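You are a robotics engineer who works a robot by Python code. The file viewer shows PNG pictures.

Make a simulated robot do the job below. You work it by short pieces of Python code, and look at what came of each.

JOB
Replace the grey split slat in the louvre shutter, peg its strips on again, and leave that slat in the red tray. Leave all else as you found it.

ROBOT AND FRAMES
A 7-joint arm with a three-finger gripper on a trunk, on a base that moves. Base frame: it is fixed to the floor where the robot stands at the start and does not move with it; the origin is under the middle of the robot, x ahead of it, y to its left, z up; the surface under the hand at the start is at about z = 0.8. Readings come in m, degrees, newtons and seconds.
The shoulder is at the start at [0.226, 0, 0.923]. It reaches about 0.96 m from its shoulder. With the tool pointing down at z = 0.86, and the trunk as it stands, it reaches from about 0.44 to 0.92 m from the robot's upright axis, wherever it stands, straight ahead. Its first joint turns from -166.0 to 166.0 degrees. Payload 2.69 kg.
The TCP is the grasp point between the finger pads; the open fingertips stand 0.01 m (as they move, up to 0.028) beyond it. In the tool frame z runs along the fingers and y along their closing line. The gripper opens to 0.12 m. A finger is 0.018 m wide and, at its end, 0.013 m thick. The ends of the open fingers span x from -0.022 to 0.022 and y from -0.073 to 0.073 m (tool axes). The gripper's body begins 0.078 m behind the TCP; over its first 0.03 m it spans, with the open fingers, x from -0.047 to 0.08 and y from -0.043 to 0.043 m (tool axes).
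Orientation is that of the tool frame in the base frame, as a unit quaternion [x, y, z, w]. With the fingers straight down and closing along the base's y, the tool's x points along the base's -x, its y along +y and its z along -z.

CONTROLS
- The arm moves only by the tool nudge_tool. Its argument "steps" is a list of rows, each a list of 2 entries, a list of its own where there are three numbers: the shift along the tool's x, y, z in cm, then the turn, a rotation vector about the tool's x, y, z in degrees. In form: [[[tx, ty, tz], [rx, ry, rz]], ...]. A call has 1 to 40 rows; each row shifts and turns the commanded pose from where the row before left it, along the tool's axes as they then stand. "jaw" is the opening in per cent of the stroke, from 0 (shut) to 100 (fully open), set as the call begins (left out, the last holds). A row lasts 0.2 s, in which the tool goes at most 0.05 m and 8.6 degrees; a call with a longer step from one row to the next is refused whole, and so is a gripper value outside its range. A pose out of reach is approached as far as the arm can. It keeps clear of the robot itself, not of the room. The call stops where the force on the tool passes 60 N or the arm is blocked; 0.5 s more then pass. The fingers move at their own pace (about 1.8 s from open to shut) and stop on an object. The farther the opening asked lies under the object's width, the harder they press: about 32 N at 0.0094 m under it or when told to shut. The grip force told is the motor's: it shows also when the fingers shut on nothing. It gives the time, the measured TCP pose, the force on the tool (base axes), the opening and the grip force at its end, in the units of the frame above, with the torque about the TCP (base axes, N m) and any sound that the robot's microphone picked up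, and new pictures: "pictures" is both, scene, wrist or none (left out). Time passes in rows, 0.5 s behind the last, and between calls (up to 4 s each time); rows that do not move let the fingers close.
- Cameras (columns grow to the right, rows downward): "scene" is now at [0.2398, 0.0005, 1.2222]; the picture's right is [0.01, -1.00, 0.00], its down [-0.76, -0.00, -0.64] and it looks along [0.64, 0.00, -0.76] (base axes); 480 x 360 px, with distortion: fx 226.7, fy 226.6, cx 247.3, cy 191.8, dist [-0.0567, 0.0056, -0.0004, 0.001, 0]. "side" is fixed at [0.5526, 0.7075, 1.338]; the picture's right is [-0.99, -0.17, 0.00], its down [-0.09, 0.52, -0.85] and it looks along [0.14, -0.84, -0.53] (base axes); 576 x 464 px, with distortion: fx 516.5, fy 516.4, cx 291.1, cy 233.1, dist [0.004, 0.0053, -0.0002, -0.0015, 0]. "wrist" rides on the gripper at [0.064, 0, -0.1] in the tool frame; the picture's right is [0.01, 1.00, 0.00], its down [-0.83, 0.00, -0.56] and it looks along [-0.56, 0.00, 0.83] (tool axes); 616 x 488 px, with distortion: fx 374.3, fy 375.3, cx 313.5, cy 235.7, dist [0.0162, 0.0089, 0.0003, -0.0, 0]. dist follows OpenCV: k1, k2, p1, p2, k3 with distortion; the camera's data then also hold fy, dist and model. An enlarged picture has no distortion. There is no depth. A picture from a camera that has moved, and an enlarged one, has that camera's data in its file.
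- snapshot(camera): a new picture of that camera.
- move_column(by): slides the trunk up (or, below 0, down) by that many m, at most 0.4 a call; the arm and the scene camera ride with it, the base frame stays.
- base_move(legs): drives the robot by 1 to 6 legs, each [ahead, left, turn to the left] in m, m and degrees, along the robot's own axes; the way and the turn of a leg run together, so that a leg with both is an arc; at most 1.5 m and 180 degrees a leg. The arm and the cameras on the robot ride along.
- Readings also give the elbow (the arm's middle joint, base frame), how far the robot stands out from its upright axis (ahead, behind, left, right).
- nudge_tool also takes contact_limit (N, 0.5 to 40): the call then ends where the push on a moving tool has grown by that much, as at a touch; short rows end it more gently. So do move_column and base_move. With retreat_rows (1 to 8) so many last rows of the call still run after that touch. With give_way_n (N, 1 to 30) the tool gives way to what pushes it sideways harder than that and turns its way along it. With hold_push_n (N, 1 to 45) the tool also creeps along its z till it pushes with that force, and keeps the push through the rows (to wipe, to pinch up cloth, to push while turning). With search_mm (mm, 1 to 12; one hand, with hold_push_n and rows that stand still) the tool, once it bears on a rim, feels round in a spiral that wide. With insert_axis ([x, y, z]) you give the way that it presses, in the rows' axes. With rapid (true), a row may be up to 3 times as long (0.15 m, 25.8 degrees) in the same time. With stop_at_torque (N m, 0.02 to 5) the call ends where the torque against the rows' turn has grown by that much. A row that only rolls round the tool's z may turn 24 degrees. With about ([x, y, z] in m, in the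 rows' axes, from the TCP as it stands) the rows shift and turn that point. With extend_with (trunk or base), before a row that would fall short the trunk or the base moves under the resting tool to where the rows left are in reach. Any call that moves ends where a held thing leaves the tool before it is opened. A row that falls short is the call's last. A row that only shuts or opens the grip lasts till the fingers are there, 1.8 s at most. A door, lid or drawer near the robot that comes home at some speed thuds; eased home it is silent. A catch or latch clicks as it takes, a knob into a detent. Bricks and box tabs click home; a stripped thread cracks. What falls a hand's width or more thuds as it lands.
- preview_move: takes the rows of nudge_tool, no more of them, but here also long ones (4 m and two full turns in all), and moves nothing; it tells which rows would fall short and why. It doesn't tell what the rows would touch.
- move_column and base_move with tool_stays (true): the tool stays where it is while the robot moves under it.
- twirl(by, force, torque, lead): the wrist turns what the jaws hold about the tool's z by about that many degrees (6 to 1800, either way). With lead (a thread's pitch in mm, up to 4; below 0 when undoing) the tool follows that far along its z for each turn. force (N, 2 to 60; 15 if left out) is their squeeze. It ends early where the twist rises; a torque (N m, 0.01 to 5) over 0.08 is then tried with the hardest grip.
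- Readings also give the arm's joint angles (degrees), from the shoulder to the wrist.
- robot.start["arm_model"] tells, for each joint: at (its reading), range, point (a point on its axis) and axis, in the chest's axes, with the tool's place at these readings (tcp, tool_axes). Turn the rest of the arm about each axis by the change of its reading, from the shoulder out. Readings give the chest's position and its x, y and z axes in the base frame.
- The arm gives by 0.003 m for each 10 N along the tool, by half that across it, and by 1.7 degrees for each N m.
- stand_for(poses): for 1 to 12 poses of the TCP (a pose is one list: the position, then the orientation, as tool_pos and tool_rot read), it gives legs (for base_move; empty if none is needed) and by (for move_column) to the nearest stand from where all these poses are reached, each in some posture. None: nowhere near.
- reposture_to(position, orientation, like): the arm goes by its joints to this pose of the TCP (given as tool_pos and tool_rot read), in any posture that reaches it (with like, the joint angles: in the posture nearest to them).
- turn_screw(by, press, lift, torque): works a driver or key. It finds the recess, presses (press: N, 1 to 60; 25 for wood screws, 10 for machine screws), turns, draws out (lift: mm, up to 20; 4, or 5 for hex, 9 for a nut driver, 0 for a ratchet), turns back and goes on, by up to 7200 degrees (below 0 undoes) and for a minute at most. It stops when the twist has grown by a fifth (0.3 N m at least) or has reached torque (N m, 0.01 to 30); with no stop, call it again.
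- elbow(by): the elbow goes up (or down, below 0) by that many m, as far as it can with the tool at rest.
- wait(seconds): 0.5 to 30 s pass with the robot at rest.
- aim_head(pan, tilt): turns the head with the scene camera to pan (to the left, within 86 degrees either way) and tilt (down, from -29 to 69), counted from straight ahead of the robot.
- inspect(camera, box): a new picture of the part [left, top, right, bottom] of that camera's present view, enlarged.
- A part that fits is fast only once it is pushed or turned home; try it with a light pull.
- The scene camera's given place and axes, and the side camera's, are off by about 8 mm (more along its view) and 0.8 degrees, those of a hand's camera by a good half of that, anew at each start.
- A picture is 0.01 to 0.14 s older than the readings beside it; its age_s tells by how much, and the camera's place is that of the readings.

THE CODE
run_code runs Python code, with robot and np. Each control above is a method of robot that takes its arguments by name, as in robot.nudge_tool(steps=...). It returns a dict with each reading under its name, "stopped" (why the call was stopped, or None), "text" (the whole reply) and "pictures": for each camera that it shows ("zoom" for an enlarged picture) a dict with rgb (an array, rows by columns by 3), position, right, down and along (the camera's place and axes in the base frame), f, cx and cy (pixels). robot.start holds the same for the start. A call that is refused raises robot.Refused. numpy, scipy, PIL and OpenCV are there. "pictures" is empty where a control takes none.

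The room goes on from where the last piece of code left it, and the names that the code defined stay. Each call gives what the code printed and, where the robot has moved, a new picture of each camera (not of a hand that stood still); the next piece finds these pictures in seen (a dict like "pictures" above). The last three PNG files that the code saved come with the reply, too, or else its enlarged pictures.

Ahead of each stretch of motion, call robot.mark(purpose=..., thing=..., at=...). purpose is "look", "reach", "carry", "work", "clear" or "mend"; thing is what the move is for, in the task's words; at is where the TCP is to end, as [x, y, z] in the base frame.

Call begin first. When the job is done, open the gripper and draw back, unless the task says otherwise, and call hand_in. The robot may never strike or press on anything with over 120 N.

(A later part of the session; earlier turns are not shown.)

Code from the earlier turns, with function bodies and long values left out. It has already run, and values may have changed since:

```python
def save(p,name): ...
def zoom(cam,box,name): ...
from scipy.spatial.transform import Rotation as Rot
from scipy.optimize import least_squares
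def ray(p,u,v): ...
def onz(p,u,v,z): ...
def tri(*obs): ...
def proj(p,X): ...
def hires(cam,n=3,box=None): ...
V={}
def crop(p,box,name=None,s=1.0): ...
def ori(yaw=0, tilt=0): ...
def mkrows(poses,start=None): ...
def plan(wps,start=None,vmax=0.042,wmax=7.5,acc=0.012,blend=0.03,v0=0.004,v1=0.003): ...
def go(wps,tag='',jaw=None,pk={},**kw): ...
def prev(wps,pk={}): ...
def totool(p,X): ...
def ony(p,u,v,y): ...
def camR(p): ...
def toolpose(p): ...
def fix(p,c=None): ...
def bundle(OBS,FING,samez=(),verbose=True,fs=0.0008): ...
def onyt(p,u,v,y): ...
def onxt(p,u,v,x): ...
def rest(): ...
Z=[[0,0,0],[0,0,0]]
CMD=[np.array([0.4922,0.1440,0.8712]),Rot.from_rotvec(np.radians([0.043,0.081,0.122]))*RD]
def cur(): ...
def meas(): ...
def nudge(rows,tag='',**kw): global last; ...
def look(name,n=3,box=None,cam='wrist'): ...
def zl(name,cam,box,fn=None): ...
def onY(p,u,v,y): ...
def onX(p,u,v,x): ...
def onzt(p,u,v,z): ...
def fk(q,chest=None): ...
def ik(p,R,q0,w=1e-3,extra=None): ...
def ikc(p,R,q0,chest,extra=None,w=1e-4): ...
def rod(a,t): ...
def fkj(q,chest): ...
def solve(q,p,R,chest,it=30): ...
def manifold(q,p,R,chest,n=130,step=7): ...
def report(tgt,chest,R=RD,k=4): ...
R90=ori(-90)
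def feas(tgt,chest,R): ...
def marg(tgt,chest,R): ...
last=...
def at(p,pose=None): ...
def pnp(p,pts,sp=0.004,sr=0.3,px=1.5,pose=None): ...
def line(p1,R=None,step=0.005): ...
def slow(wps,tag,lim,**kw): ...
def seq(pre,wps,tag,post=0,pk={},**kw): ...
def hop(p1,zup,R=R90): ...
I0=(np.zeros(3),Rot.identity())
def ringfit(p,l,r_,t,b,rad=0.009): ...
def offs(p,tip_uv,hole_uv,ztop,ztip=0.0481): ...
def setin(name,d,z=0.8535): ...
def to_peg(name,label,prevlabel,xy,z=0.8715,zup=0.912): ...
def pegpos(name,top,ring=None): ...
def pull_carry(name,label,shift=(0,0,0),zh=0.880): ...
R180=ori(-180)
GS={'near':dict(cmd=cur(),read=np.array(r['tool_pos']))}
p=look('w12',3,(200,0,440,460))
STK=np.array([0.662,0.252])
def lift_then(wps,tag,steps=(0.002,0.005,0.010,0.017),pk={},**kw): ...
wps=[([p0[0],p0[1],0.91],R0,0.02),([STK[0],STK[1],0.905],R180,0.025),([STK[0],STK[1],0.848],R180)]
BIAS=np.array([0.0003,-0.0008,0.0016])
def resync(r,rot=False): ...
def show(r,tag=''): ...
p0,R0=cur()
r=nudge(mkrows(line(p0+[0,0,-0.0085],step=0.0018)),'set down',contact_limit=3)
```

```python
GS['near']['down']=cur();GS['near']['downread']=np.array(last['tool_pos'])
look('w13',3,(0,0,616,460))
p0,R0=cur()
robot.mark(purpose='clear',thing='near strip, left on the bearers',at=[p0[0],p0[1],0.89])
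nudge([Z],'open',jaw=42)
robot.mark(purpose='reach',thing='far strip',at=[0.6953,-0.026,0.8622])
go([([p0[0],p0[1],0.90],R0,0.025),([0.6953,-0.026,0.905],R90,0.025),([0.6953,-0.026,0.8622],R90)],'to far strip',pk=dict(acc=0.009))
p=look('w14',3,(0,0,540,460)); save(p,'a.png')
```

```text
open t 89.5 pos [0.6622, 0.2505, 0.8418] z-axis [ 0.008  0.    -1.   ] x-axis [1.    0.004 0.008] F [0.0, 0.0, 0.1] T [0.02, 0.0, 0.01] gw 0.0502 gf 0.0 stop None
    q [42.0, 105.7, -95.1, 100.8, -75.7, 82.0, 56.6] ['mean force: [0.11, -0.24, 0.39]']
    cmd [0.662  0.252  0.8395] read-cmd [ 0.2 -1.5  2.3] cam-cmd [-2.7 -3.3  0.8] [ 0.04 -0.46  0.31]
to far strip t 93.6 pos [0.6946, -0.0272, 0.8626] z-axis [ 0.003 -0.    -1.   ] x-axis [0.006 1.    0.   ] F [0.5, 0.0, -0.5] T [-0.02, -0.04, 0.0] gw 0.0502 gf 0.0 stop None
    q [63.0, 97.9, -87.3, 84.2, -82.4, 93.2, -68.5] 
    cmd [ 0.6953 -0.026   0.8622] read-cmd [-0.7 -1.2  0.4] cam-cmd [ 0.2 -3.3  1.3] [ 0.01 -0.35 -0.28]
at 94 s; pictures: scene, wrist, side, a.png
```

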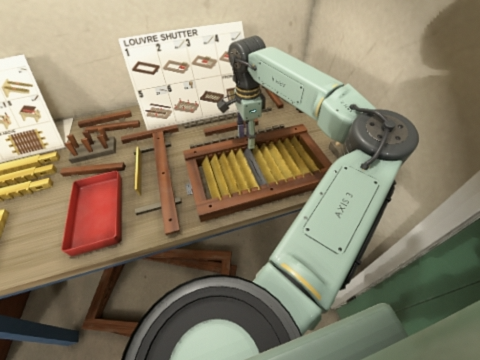

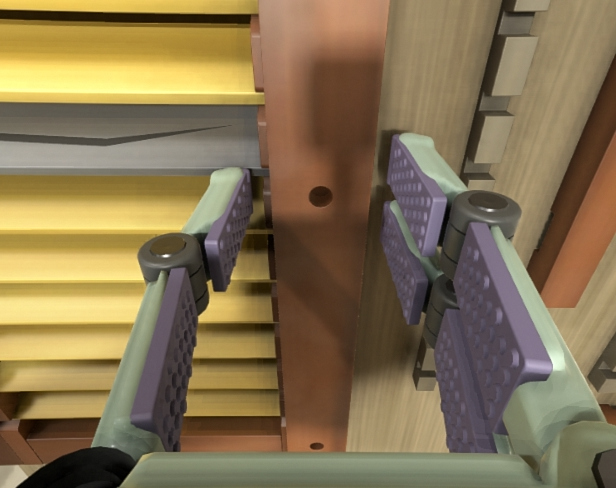

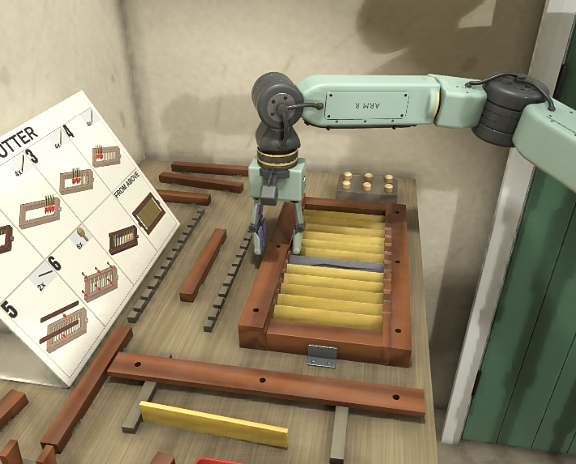

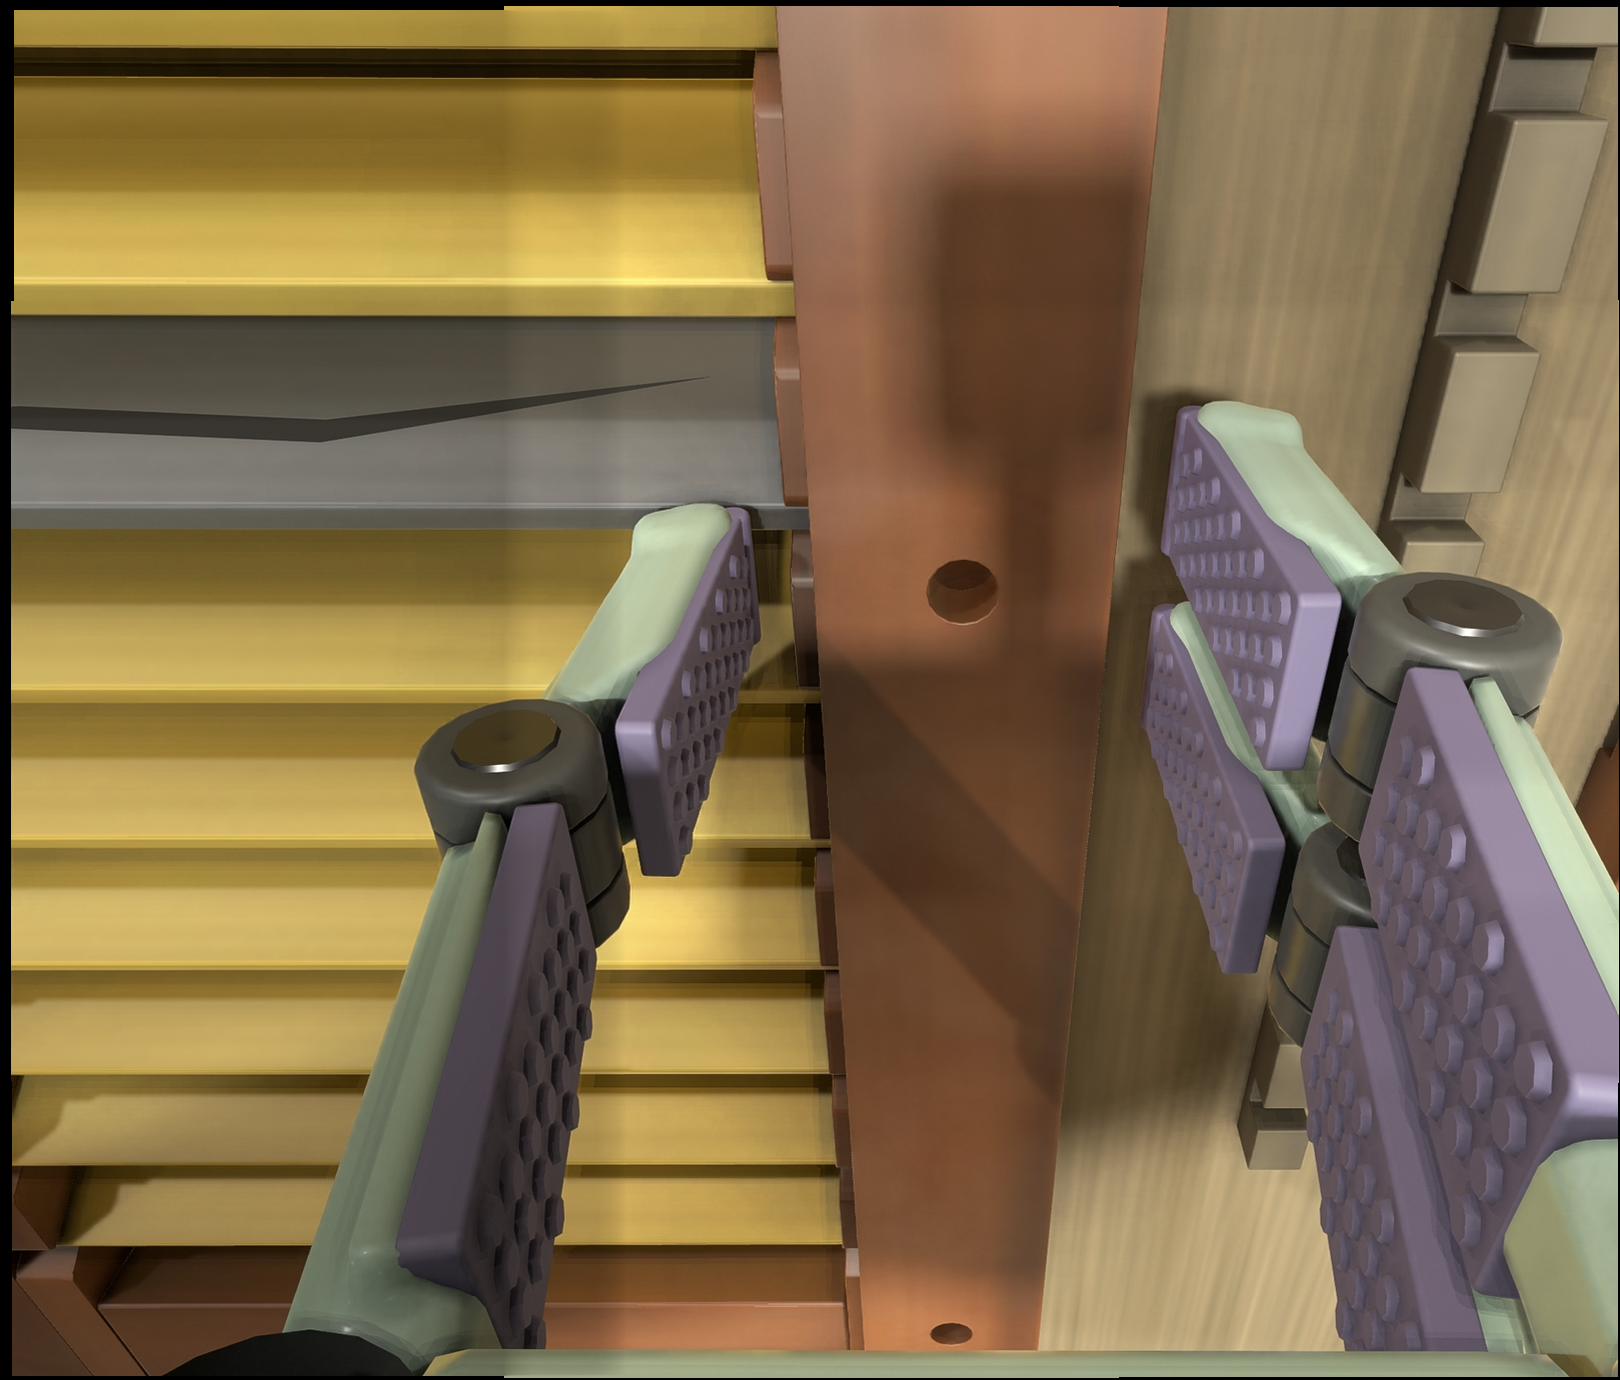

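```python
def edge_u(p,v,u0,w=12,h=3):
    im=p['rgb'][v-h:v+h+1,u0-w:u0+w+1].astype(float).mean(0);g=np.linalg.norm(np.diff(im,axis=0),axis=1)
    i=int(np.argmax(g));lo,hi=max(i-2,0),min(i+3,len(g));ww=g[lo:hi]**2
    return u0-w+0.5+(ww*np.arange(lo,hi)).sum()/ww.sum()
def stripfit(p,L,R_,holes,W=0.036):
    q=at(p,I0)
    Lp=[(edge_u(p,v,u),v) for u,v in L];Rp=[(edge_u(p,v,u),v) for u,v in R_]
    def res(x):
        o=[];Rr=Rot.from_euler('yz',[x[3],x[4]]);c=np.array(x[:3]);n=Rr.apply([0,0,1])
        def hit(u,v):
            oo,d=ray(q,u,v);return Rr.inv().apply(oo+d*((c-oo)@n)/(d@n)-c)
        for u,v in Lp:o.append((hit(u,v)[1]+W/2)/0.0001)
        for u,v in Rp:o.append((hit(u,v)[1]-W/2)/0.0001)
        h=hit(*holes[0]);o+=[h[0]/0.0001,h[1]/0.0002]
        if len(holes)>1: h=hit(*holes[1]);o+=[(h[0]+0.1705)/0.001,h[1]/0.0004]
        return o+[x[3]/0.01]
    s=least_squares(res,[0,0,0.023,0,0],x_scale=1e-3);x=s.x
    print('mid hole in tool',x[:3],'pitch,yaw deg',np.degrees(x[3:]),'res',np.round(s.fun,1));return x
stripfit(V['w12'],[(174,30),(190,290),(232,900),(252,1250)],[(556,30),(532,295),(467,975)],[(356,586),(344,1324)])
stripfit(V['w14'],[(777,30),(794,300),(807,520)],[(1167,30),(1138,300),(1081,900),(1048,1250)],[(962,592),(951,1334)])
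```

```text
mid hole in tool [ 0.0016 -0.0002  0.0224] pitch,yaw deg [-0.5706 -0.4401] res [ 1.4  0.3 -1.2 -2.  -1.2 -2.   5.3 -0.4 -0.6  4.1 -1.6 -1. ]
mid hole in tool [0.0009 0.0006 0.022 ] pitch,yaw deg [-0.2771 -0.498 ] res [ 0.4 -0.2 -0.  -0.5  0.3  0.6 -0.2 -0.  -0.5  0.  -0.2 -0.5]
at 94 s; pictures: none, as the robot has not moved
```

```python
r=nudge([Z],'grip strip',jaw=0)
GS['far']=dict(cmd=cur(),read=np.array(r['tool_pos']))
assert 0.033<r['grip_width']<0.038
look('w15',3,(200,0,440,460))
p0,R0=cur()
robot.mark(purpose='carry',thing='far strip onto the first on the bearers',at=[STK[0],STK[1],0.847])
lift_then([([p0[0],p0[1],0.91],R0,0.02),([STK[0],STK[1],0.905],R180,0.025),([STK[0],STK[1],0.855],R180)],'carry far strip')
zl('s15','side',[90,330,440,440],'a.png')
```

```text
grip strip t 94.6 pos [0.6951, -0.0274, 0.8627] z-axis [ 0.003  0.    -1.   ] x-axis [-0.003  1.    -0.   ] F [0.0, 0.4, 0.7] T [0.0, 0.0, 0.01] gw 0.0361 gf 31.8 stop None
    q [63.0, 97.9, -87.3, 84.1, -82.4, 93.2, -68.9] ['mean force: [-0.07, -0.06, 0.14]']
    cmd [ 0.6953 -0.026   0.8622] read-cmd [-0.2 -1.4  0.5] cam-cmd [ 1.6 -4.   1.2] [-0.01 -0.29  0.05]
carry far strip t 99.7 pos [0.6611, 0.2527, 0.8579] z-axis [ 0.004 -0.002 -1.   ] x-axis [1.    0.004 0.004] F [-0.2, -0.1, -1.6] T [0.02, 0.0, -0.01] gw 0.0361 gf 31.3 stop None
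    q [41.9, 107.2, -93.9, 100.1, -73.9, 83.3, 56.3] 
    cmd [0.662 0.252 0.855] read-cmd [-0.9  0.7  2.9] cam-cmd [-3.1 -3.2  2.8] [-0.13 -0.26  0.07]
at 100 s; pictures: scene, wrist, side, a.png
```

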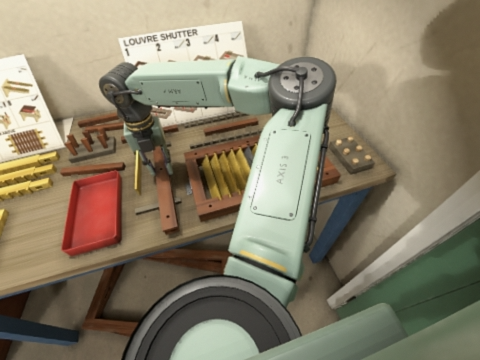

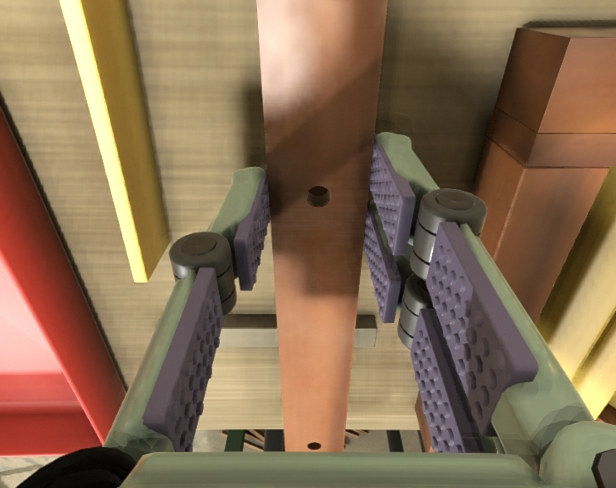

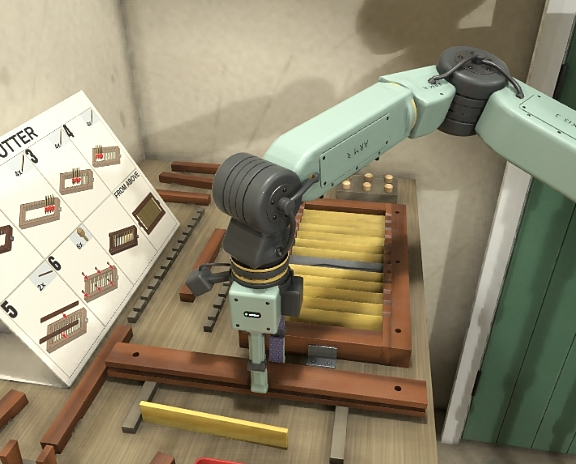

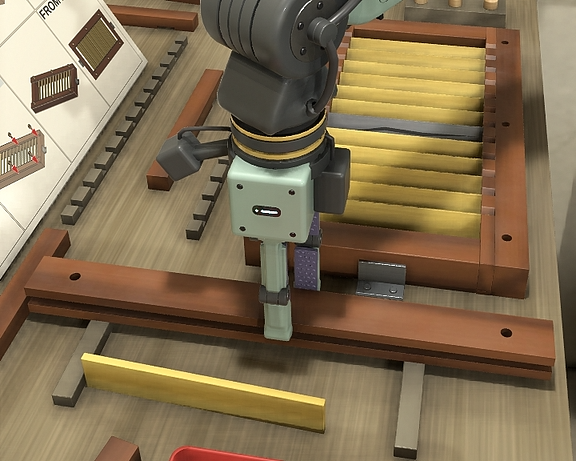

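```python
p0,R0=cur()
r=nudge(mkrows(line(p0+[0,0,-0.0085],step=0.0018)),'set down',contact_limit=3)
if r['stopped']: resync(r)
GS['far']['down']=cur();GS['far']['downread']=np.array(last['tool_pos'])
q=at(V['w14'],(np.array([0.6950,-0.0271,0.8635]),R90))
for n,uv in dict(hole=(962,592)).items(): print(n,onz(q,*uv,0.8415))
for u in (60,600): print('grey top up/lo',onz(q,u,506,0.8312),onz(q,u,529,0.8283),'next +y',onz(q,u,282,0.8312),onz(q,u,315,0.8283),'next -y',onz(q,u,689,0.8312))
s12=fix(V['s12'])
print('two-finger side'); 
for uv in [(147,300),(163,95),(85,300),(86,270),(89,245),(85,200),(84,150),(70,105),(106,115),(112,318)]: print(uv,onY(s12,*uv,-0.005))
print('single')
for uv in [(320,295),(345,80),(378,285),(378,260),(385,225),(400,185),(413,140),(441,100),(405,110),(352,306)]: print(uv,onY(s12,*uv,-0.018))
zl('s16','side',[270,235,410,290],'a.png')
```

```text
set down t 100.9 pos [0.6624, 0.2511, 0.8503] z-axis [ 0.    -0.002 -1.   ] x-axis [ 1.     0.002 -0.   ] F [0.2, -0.3, 0.8] T [-0.07, 0.25, 0.05] gw 0.0361 gf 32.4 stop None
    q [41.7, 106.6, -94.6, 100.1, -74.5, 82.9, 56.4] 
    cmd [0.662  0.252  0.8465] read-cmd [ 0.4 -0.9  3.8] cam-cmd [-2.1 -2.7  1.8] [-0.2  -0.09  0.06]
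hole [ 0.6955 -0.0262  0.8415]
grey top up/lo [ 0.5831 -0.0205  0.8312] [ 0.5794 -0.0249  0.8283] next +y [0.5944 0.0064 0.8312] [0.5907 0.0021 0.8283] next -y [ 0.5717 -0.0477  0.8312]
grey top up/lo [ 0.6502 -0.0199  0.8312] [ 0.6488 -0.0244  0.8283] next +y [0.6544 0.0071 0.8312] [0.653  0.0027 0.8283] next -y [ 0.646  -0.0471  0.8312]
two-finger side
(147, 300) [ 0.5101 -0.005   0.8384]
(163, 95) [ 0.5122 -0.005   0.8905]
(85, 300) [ 0.5231 -0.005   0.8368]
(86, 270) [ 0.5237 -0.005   0.8446]
(89, 245) [ 0.5236 -0.005   0.8511]
(85, 200) [ 0.5256 -0.005   0.8625]
(84, 150) [ 0.5269 -0.005   0.8751]
(70, 105) [ 0.5308 -0.005   0.886 ]
(106, 115) [ 0.5233 -0.005   0.8843]
(112, 318) [ 0.517  -0.005   0.8327]
single
(320, 295) [ 0.473 -0.018  0.835]
(345, 80) [ 0.4747 -0.018   0.8901]
(378, 285) [ 0.4612 -0.018   0.8391]
(378, 260) [ 0.4621 -0.018   0.8456]
(385, 225) [ 0.4618 -0.018   0.8548]
(400, 185) [ 0.4601 -0.018   0.8653]
(413, 140) [ 0.459  -0.018   0.8769]
(441, 100) [ 0.4547 -0.018   0.8874]
(405, 110) [ 0.4616 -0.018   0.8841]
(352, 306) [ 0.4659 -0.018   0.833 ]
at 101 s; pictures: scene, wrist, side, a.png
```

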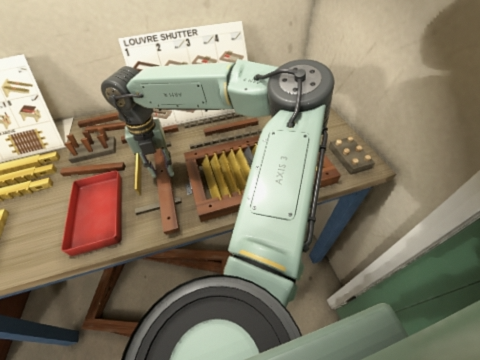

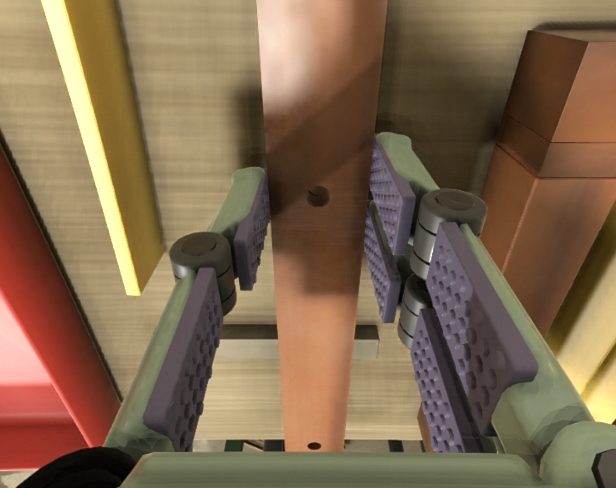

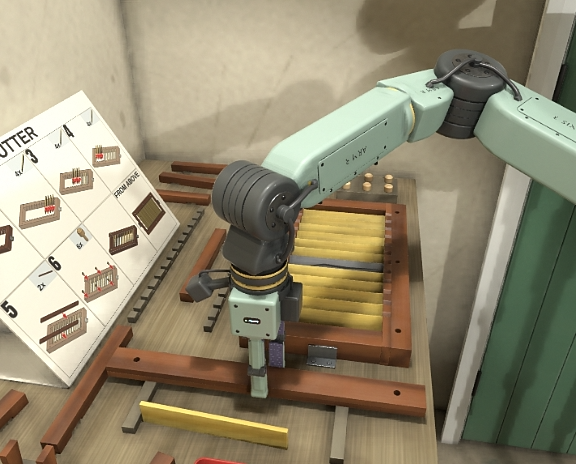

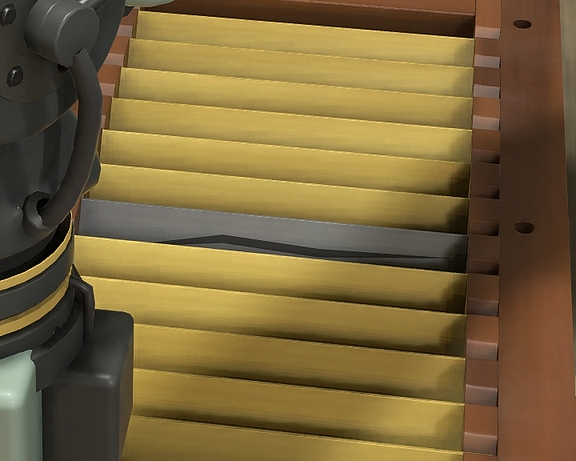

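```python
RS=ori(-180,36);dS=RS.apply([0,0,1]);nS=np.array([0,dS[2]*-1,dS[1]]);print(dS,nS)
TOPC=np.array([0.594,-0.0215,0.8305])
Gs=TOPC-0.0165*dS;Hs=Gs-0.033*dS;print(Gs,Hs)
p0,R0=cur()
wps=[([p0[0]-0.005,p0[1]-0.03,0.905],R0,0.03),(Hs-0.045*dS,RS,0.04),(Hs,RS)]
print(robot.preview_move(steps=mkrows(plan(wps)))['text'])
robot.mark(purpose='clear',thing='far strip, left on the bearers',at=[p0[0],p0[1],0.875])
seq(1,[([p0[0],p0[1],0.875],R0)],'open+up',jaw=42,pk=dict(acc=0.009,v1=0.008))
robot.mark(purpose='reach',thing='grey split slat',at=Gs.tolist())
go(wps,'to grey',jaw=7.5,pk=dict(acc=0.009,v0=0.008,vmax=0.038))
print(last['elbow'])
p=look('w17',3,(60,0,560,460)); save(p,'a.png')
zl('s17','side',[270,190,420,300],'b.png')
```

```text
[-0.      0.5878 -0.809 ] [0.     0.809  0.5878]
[ 0.594  -0.0312  0.8438] [ 0.594  -0.0506  0.8705]
every row is in reach
open+up t 102.7 pos [0.6609, 0.2504, 0.8791] z-axis [ 0.002 -0.002 -1.   ] x-axis [1.    0.002 0.002] F [0.3, -0.3, -0.6] T [-0.03, 0.0, -0.01] gw 0.0505 gf 0.0 stop None
    q [42.1, 108.6, -92.3, 99.3, -72.1, 85.0, 55.6] 
    cmd [0.662 0.252 0.875] read-cmd [-1.1 -1.6  4.1] cam-cmd [-2.3 -3.9  0.7] [-0.29 -0.11  0.06]
to grey t 105.8 pos [0.5947, -0.0524, 0.8731] z-axis [ 0.006  0.589 -0.808] x-axis [ 1.    -0.002  0.006] F [0.6, -0.1, -0.4] T [-0.02, -0.01, 0.0] gw 0.0088 gf 0.1 stop None
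    q [82.5, 87.9, -81.5, 86.4, -56.6, 94.5, 7.5] 
    cmd [ 0.594  -0.0506  0.8705] read-cmd [ 0.7 -1.8  2.6] cam-cmd [-2.9 -2.6  1.7] [-0.15 -0.09 -0.15]
[0.2363, -0.1772, 1.0116]
at 106 s; pictures: scene, wrist, side, a.png, b.png
```

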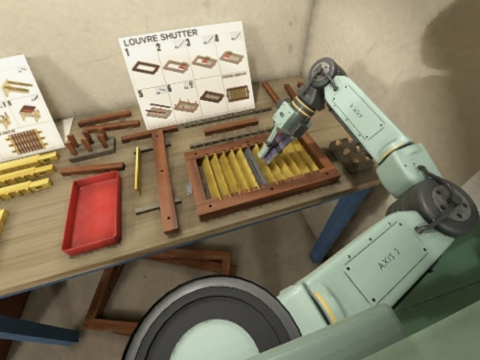

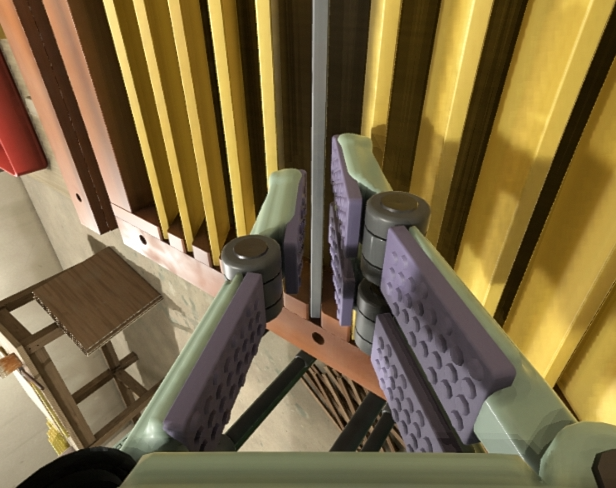

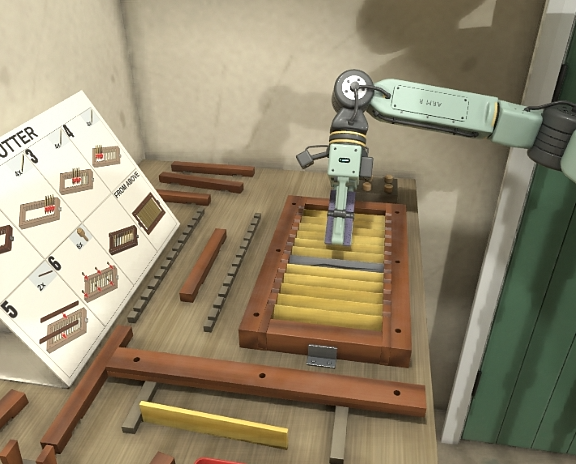

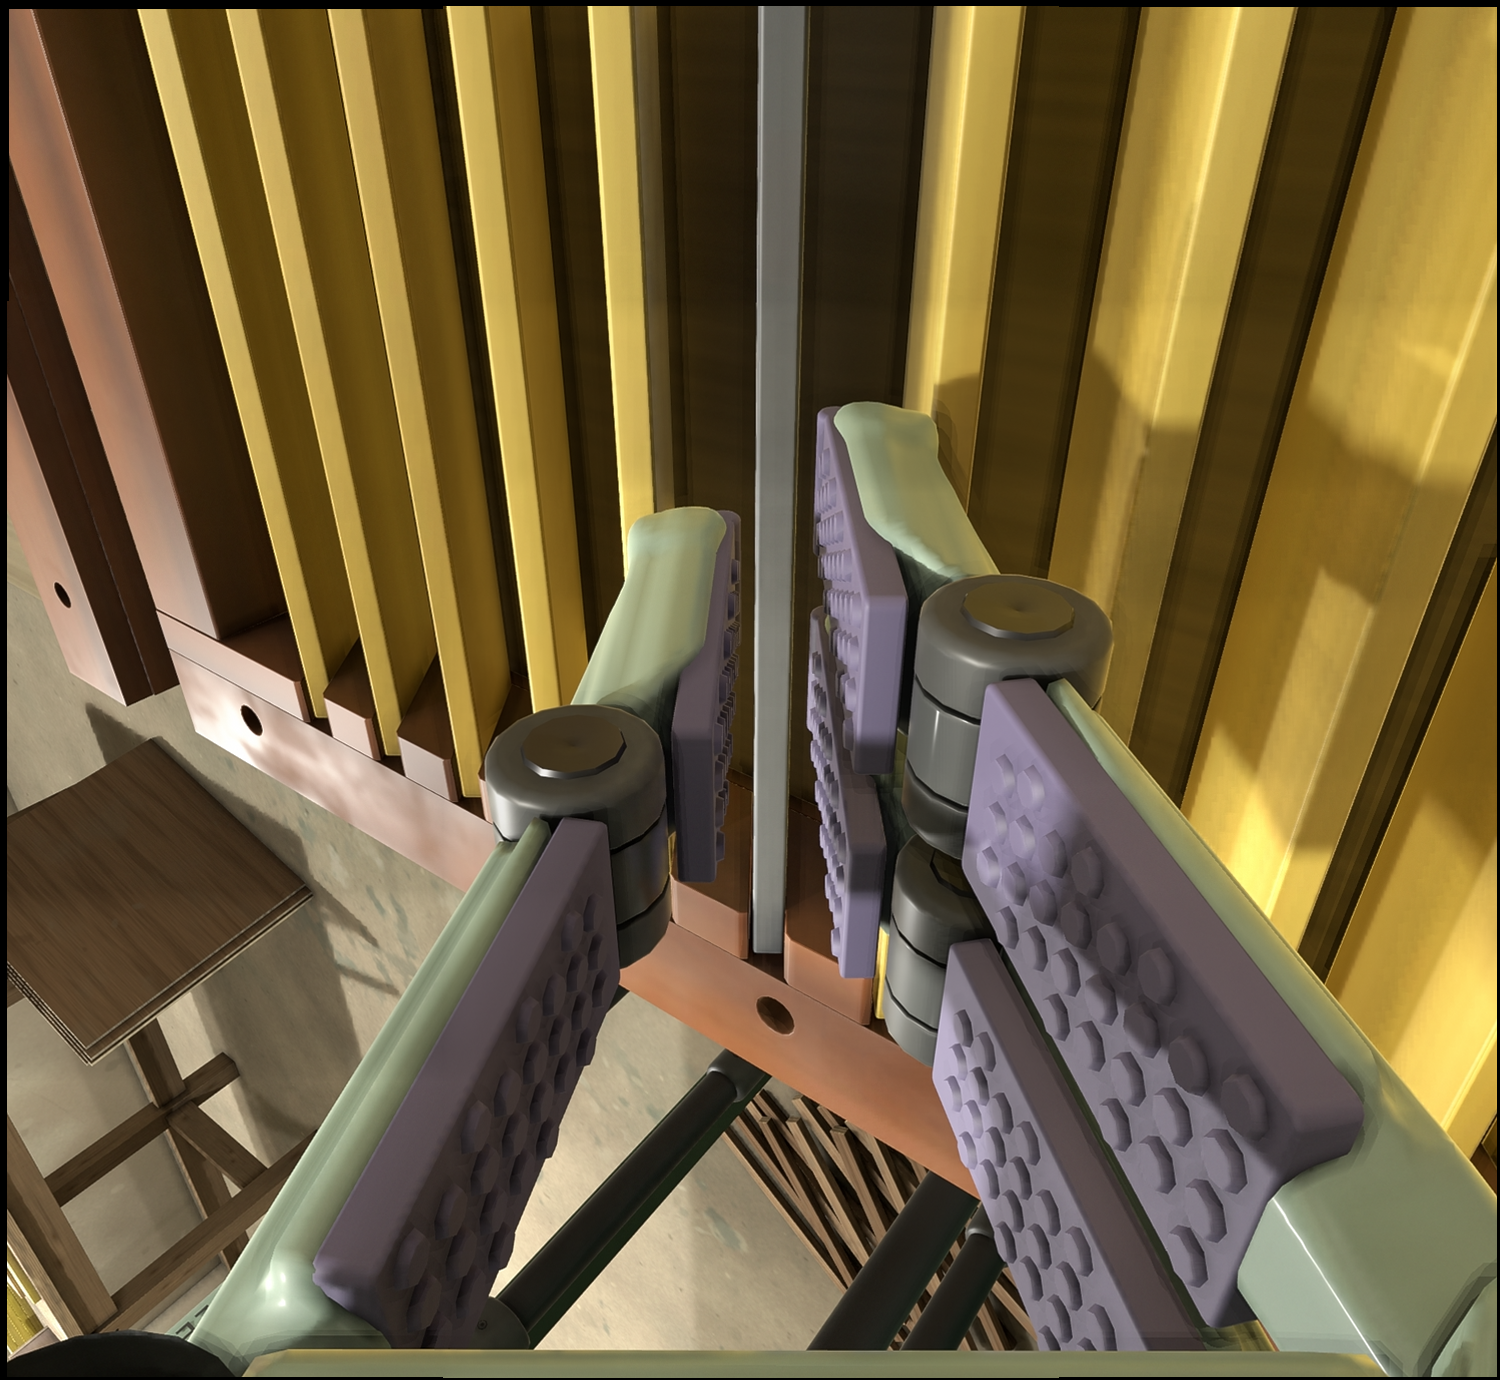

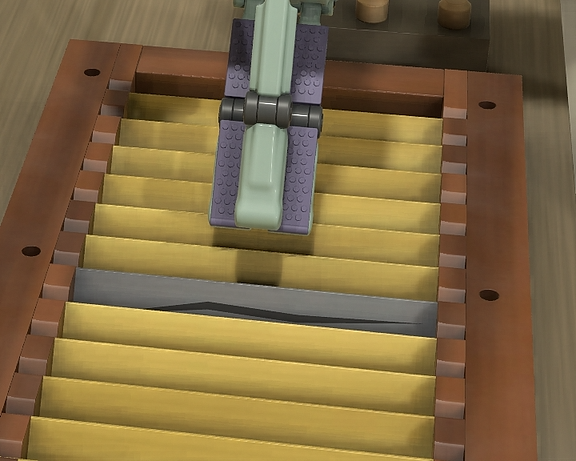

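```python
w17=V['w17'];q=at(w17,I0)
for z in (0.050,0.052,0.054):
    print(z)
    for v,(a,b) in {15:(759,805),300:(757,799),600:(755,791),940:(753,783)}.items():
        A=onz(q,edge_u(w17,v,a,6),v,z);B=onz(q,edge_u(w17,v,b,6),v,z);print('   x %.4f  y %.4f %.4f  c %.4f w %.4f'%(A[0],A[1],B[1],(A[1]+B[1])/2,B[1]-A[1]))
    print('   end',onz(q,768,953,z))
    print('   neighbours: -y upper edge',onz(q,975,15,z-0.0158),onz(q,1023,15,z-0.0158),'+y',onz(q,590,15,z+0.0158),onz(q,631,15,z+0.0158))
zl('w17z','wrist',[275,285,355,349],'a.png')
```

```text
0.05
   x 0.0594  y -0.0030 0.0029  c -0.0001 w 0.0058
   x 0.0283  y -0.0028 0.0025  c -0.0002 w 0.0053
   x -0.0152  y -0.0026 0.0032  c 0.0003 w 0.0058
   x -0.0863  y -0.0024 0.0033  c 0.0005 w 0.0057
   end [-0.0896  0.0005  0.05  ]
   neighbours: -y upper edge [0.0602 0.0189 0.0342] [0.0603 0.0238 0.0342] +y [ 0.0586 -0.0238  0.0658] [ 0.0587 -0.0187  0.0658]
0.052
   x 0.0593  y -0.0030 0.0030  c -0.0000 w 0.0059
   x 0.0278  y -0.0028 0.0025  c -0.0001 w 0.0053
   x -0.0163  y -0.0026 0.0033  c 0.0003 w 0.0059
   x -0.0883  y -0.0024 0.0034  c 0.0005 w 0.0058
   end [-0.0917  0.0006  0.052 ]
   neighbours: -y upper edge [0.0602 0.0193 0.0362] [0.0602 0.0242 0.0362] +y [ 0.0585 -0.024   0.0678] [ 0.0586 -0.0189  0.0678]
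0.054
   x 0.0593  y -0.0029 0.0030  c 0.0000 w 0.0060
   x 0.0273  y -0.0028 0.0026  c -0.0001 w 0.0054
   x -0.0174  y -0.0026 0.0033  c 0.0004 w 0.0060
   x -0.0903  y -0.0023 0.0035  c 0.0006 w 0.0059
   end [-0.0938  0.0006  0.054 ]
   neighbours: -y upper edge [0.0601 0.0196 0.0382] [0.0602 0.0246 0.0382] +y [ 0.0585 -0.0243  0.0698] [ 0.0585 -0.0191  0.0698]
at 106 s; pictures: a.png
```

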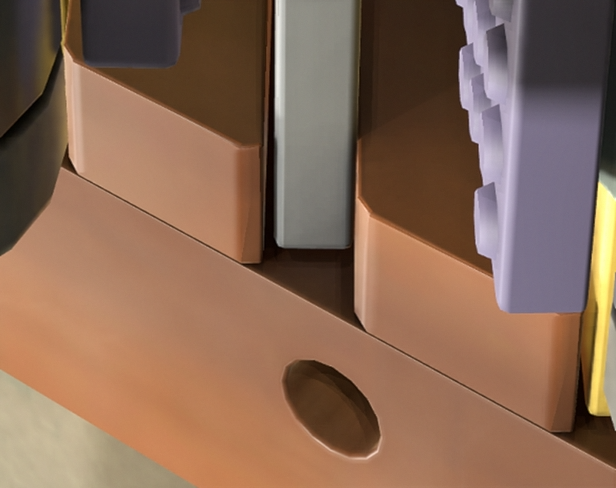

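```python
qz=at(V['w17z'],I0)
print('slat end',onz(qz,275,248,0.052),onz(qz,353,248,0.052),'slot',onz(qz,263,263,0.0515),onz(qz,355,322,0.0472),'hole',onz(qz,332,409,0.048))
p0,R0=cur()
r=nudge(mkrows(line(p0+dS*0.0358,step=0.004)),'in',contact_limit=4)
if r['stopped']: resync(r)
p=look('w18',3,(200,0,440,400)); save(p,'a.png')
```

```text
slat end [-0.0916 -0.0023  0.052 ] [-0.0916  0.0035  0.052 ] slot [-0.0927 -0.0031  0.0515] [-0.0942  0.0036  0.0472] hole [-0.1045  0.0021  0.048 ]
in t 108.1 pos [0.5943, -0.0298, 0.8442] z-axis [ 0.004  0.589 -0.808] x-axis [ 1.    -0.003  0.003] F [0.5, 0.8, 3.0] T [-0.05, 0.04, -0.02] gw 0.008 gf 0.0 stop None
    q [82.8, 85.7, -83.6, 90.3, -58.8, 90.9, 9.2] 
    cmd [ 0.594  -0.0296  0.8416] read-cmd [ 0.3 -0.2  2.6] cam-cmd [-2.2 -2.2  1.4] [-0.2  -0.17 -0.12]
at 108 s; pictures: scene, wrist, side, a.png
```

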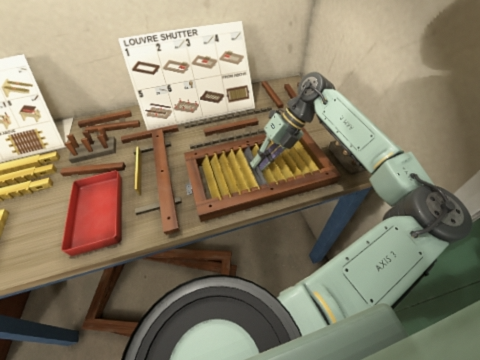

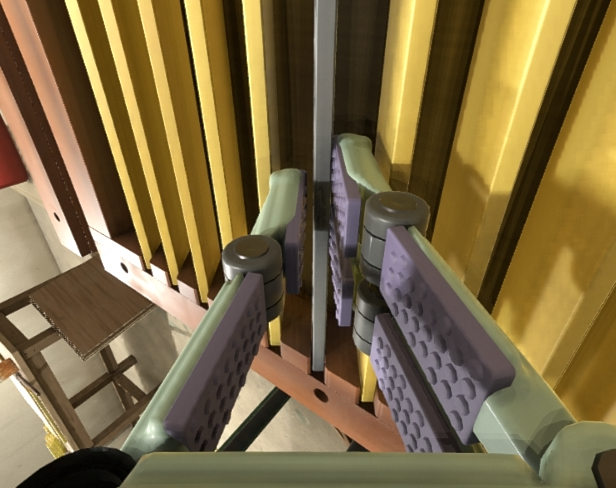

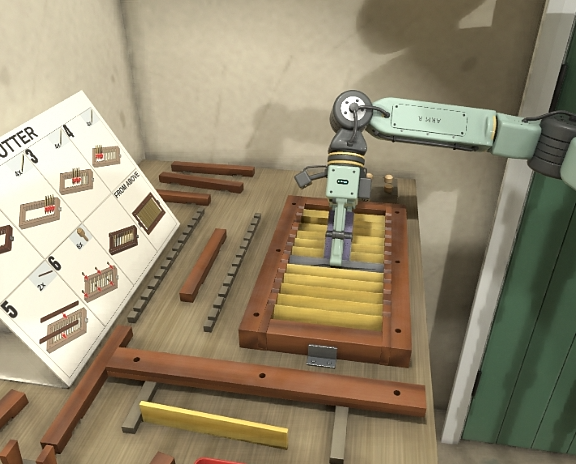

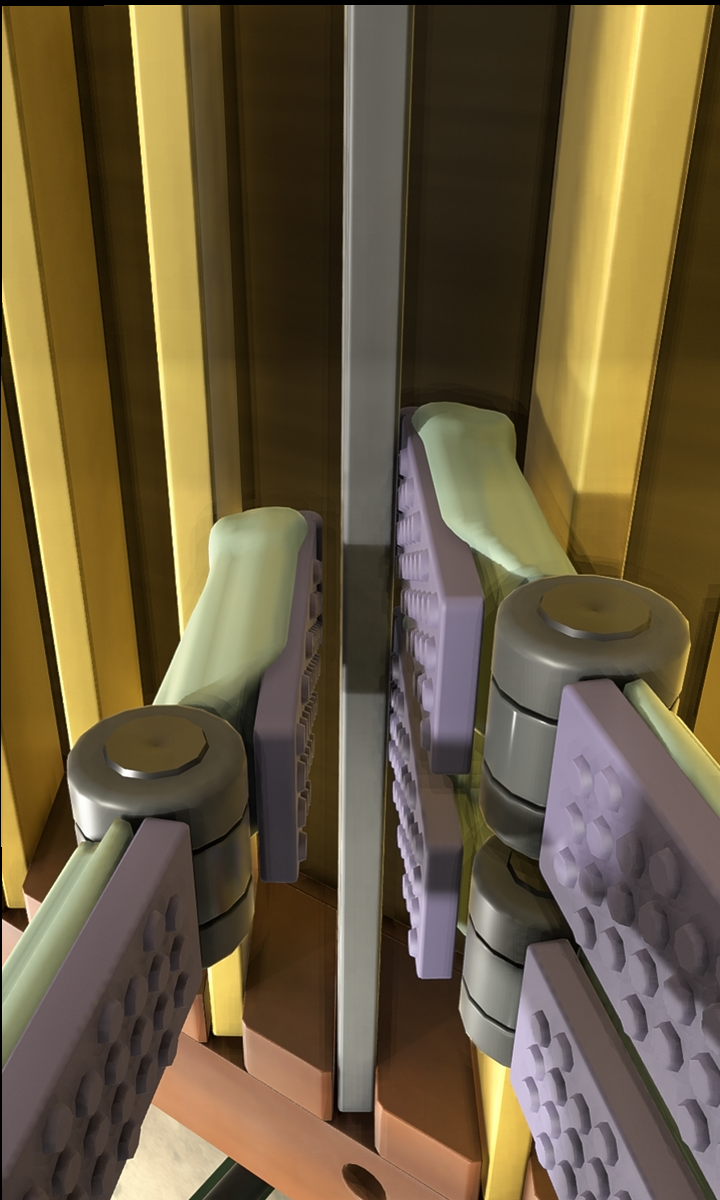

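```python
r=nudge([Z],'grip grey',jaw=0)
GG=dict(cmd=cur(),read=np.array(r['tool_pos']),rot=Rot.from_quat(r['tool_rot']))
p=look('w19',3,(200,0,440,440)); save(p,'a.png')
zl('s19','side',[275,230,405,290],'b.png')
```

```text
grip grey t 108.9 pos [0.594, -0.0308, 0.8441] z-axis [ 0.004  0.589 -0.808] x-axis [ 1.    -0.003  0.003] F [0.4, -0.2, -0.4] T [0.0, 0.02, 0.01] gw 0.006 gf 32.0 stop None
    q [82.9, 85.6, -83.7, 90.4, -58.8, 90.9, 9.2] ['mean force: [-0.17, 0.25, 1.55]']
    cmd [ 0.594  -0.0296  0.8416] read-cmd [ 0.  -1.2  2.5] cam-cmd [-3.4 -2.4  0.7] [-0.17 -0.05 -0.2 ]
at 109 s; pictures: scene, wrist, side, a.png, b.png
```

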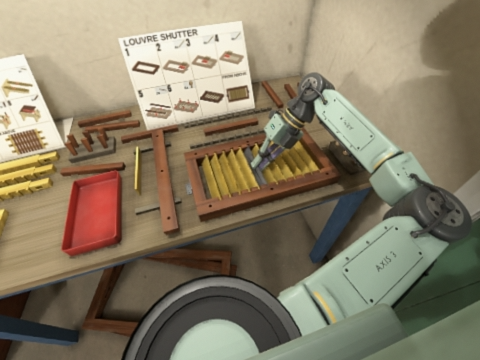

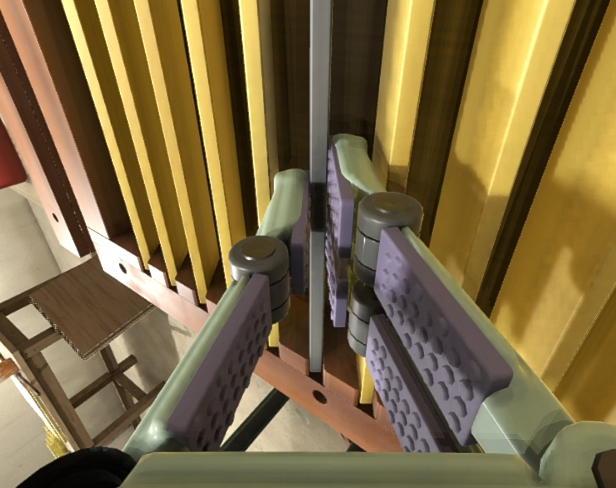

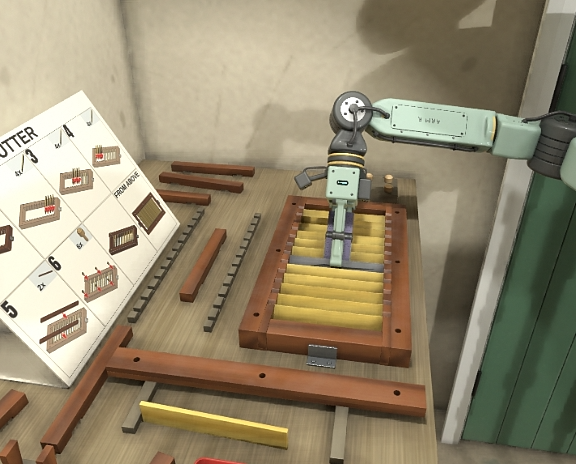

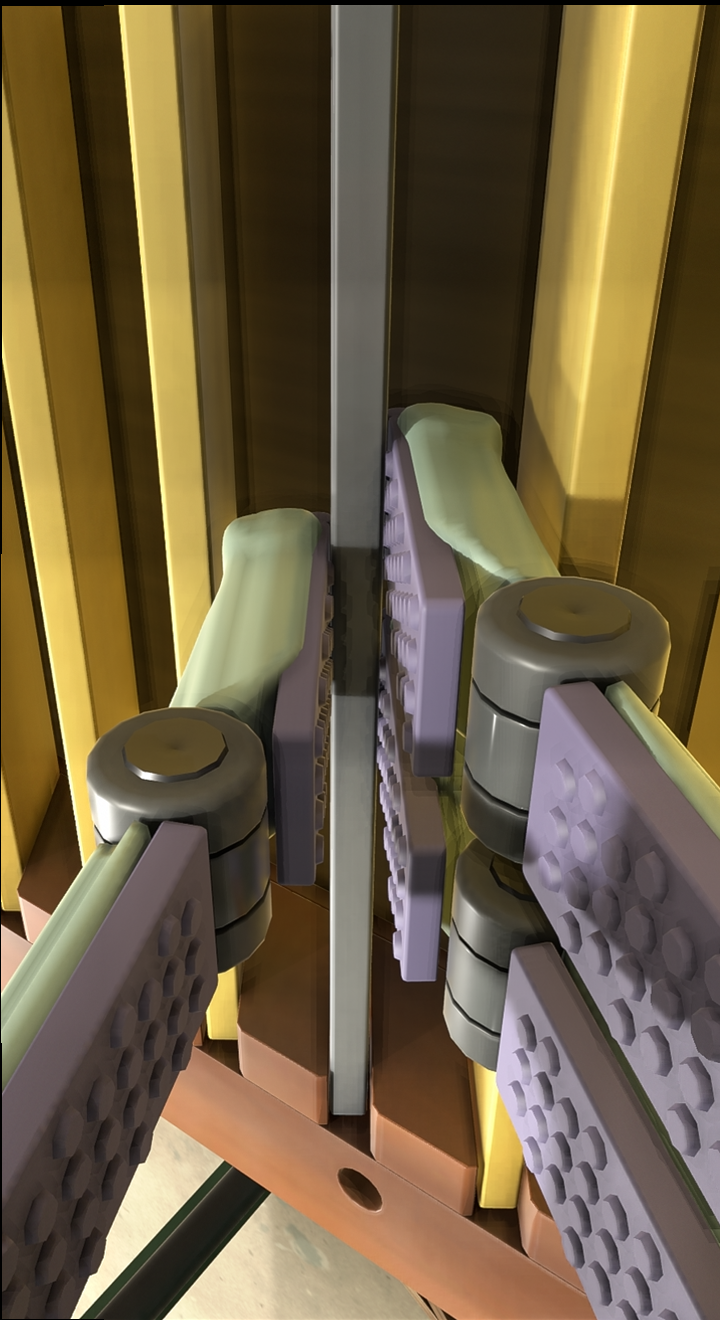

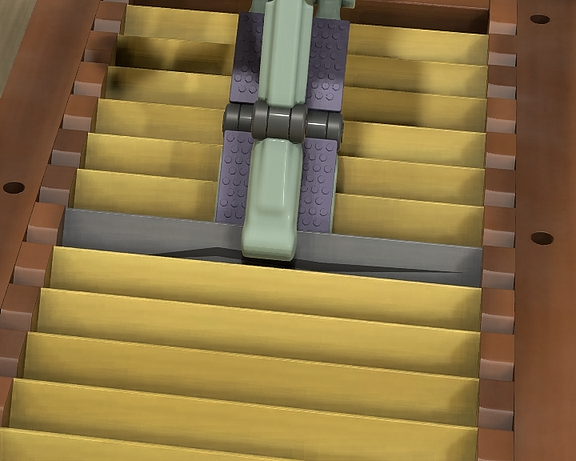

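```python
p0,R0=cur()
robot.mark(purpose='work',thing='grey split slat: draw it out of its slots',at=(p0-0.043*dS).tolist())
r=go([(p0-0.043*dS,R0)],'draw out',pk=dict(vmax=0.008,acc=0.002,v0=0.002,v1=0.004))
p=look('w20',3,(200,0,440,440)); save(p,'a.png')
zl('s20','side',[275,215,405,290],'b.png')
zl('c20','scene',[50,120,200,260],'c.png')
```

```text
draw out t 111.0 pos [0.5934, -0.0543, 0.8764] z-axis [ 0.004  0.589 -0.808] x-axis [ 1.    -0.003  0.003] F [0.1, -0.1, -0.3] T [-0.04, 0.01, -0.02] gw 0.006 gf 31.5 stop None
    q [82.5, 88.4, -81.2, 85.9, -56.3, 95.1, 7.4] 
    cmd [ 0.594  -0.0548  0.8764] read-cmd [-0.6  0.5  0. ] cam-cmd [-2.2 -1.2 -0.7] [-0.23 -0.29 -0.17]
at 111 s; pictures: scene, wrist, side, a.png, b.png, c.png
```

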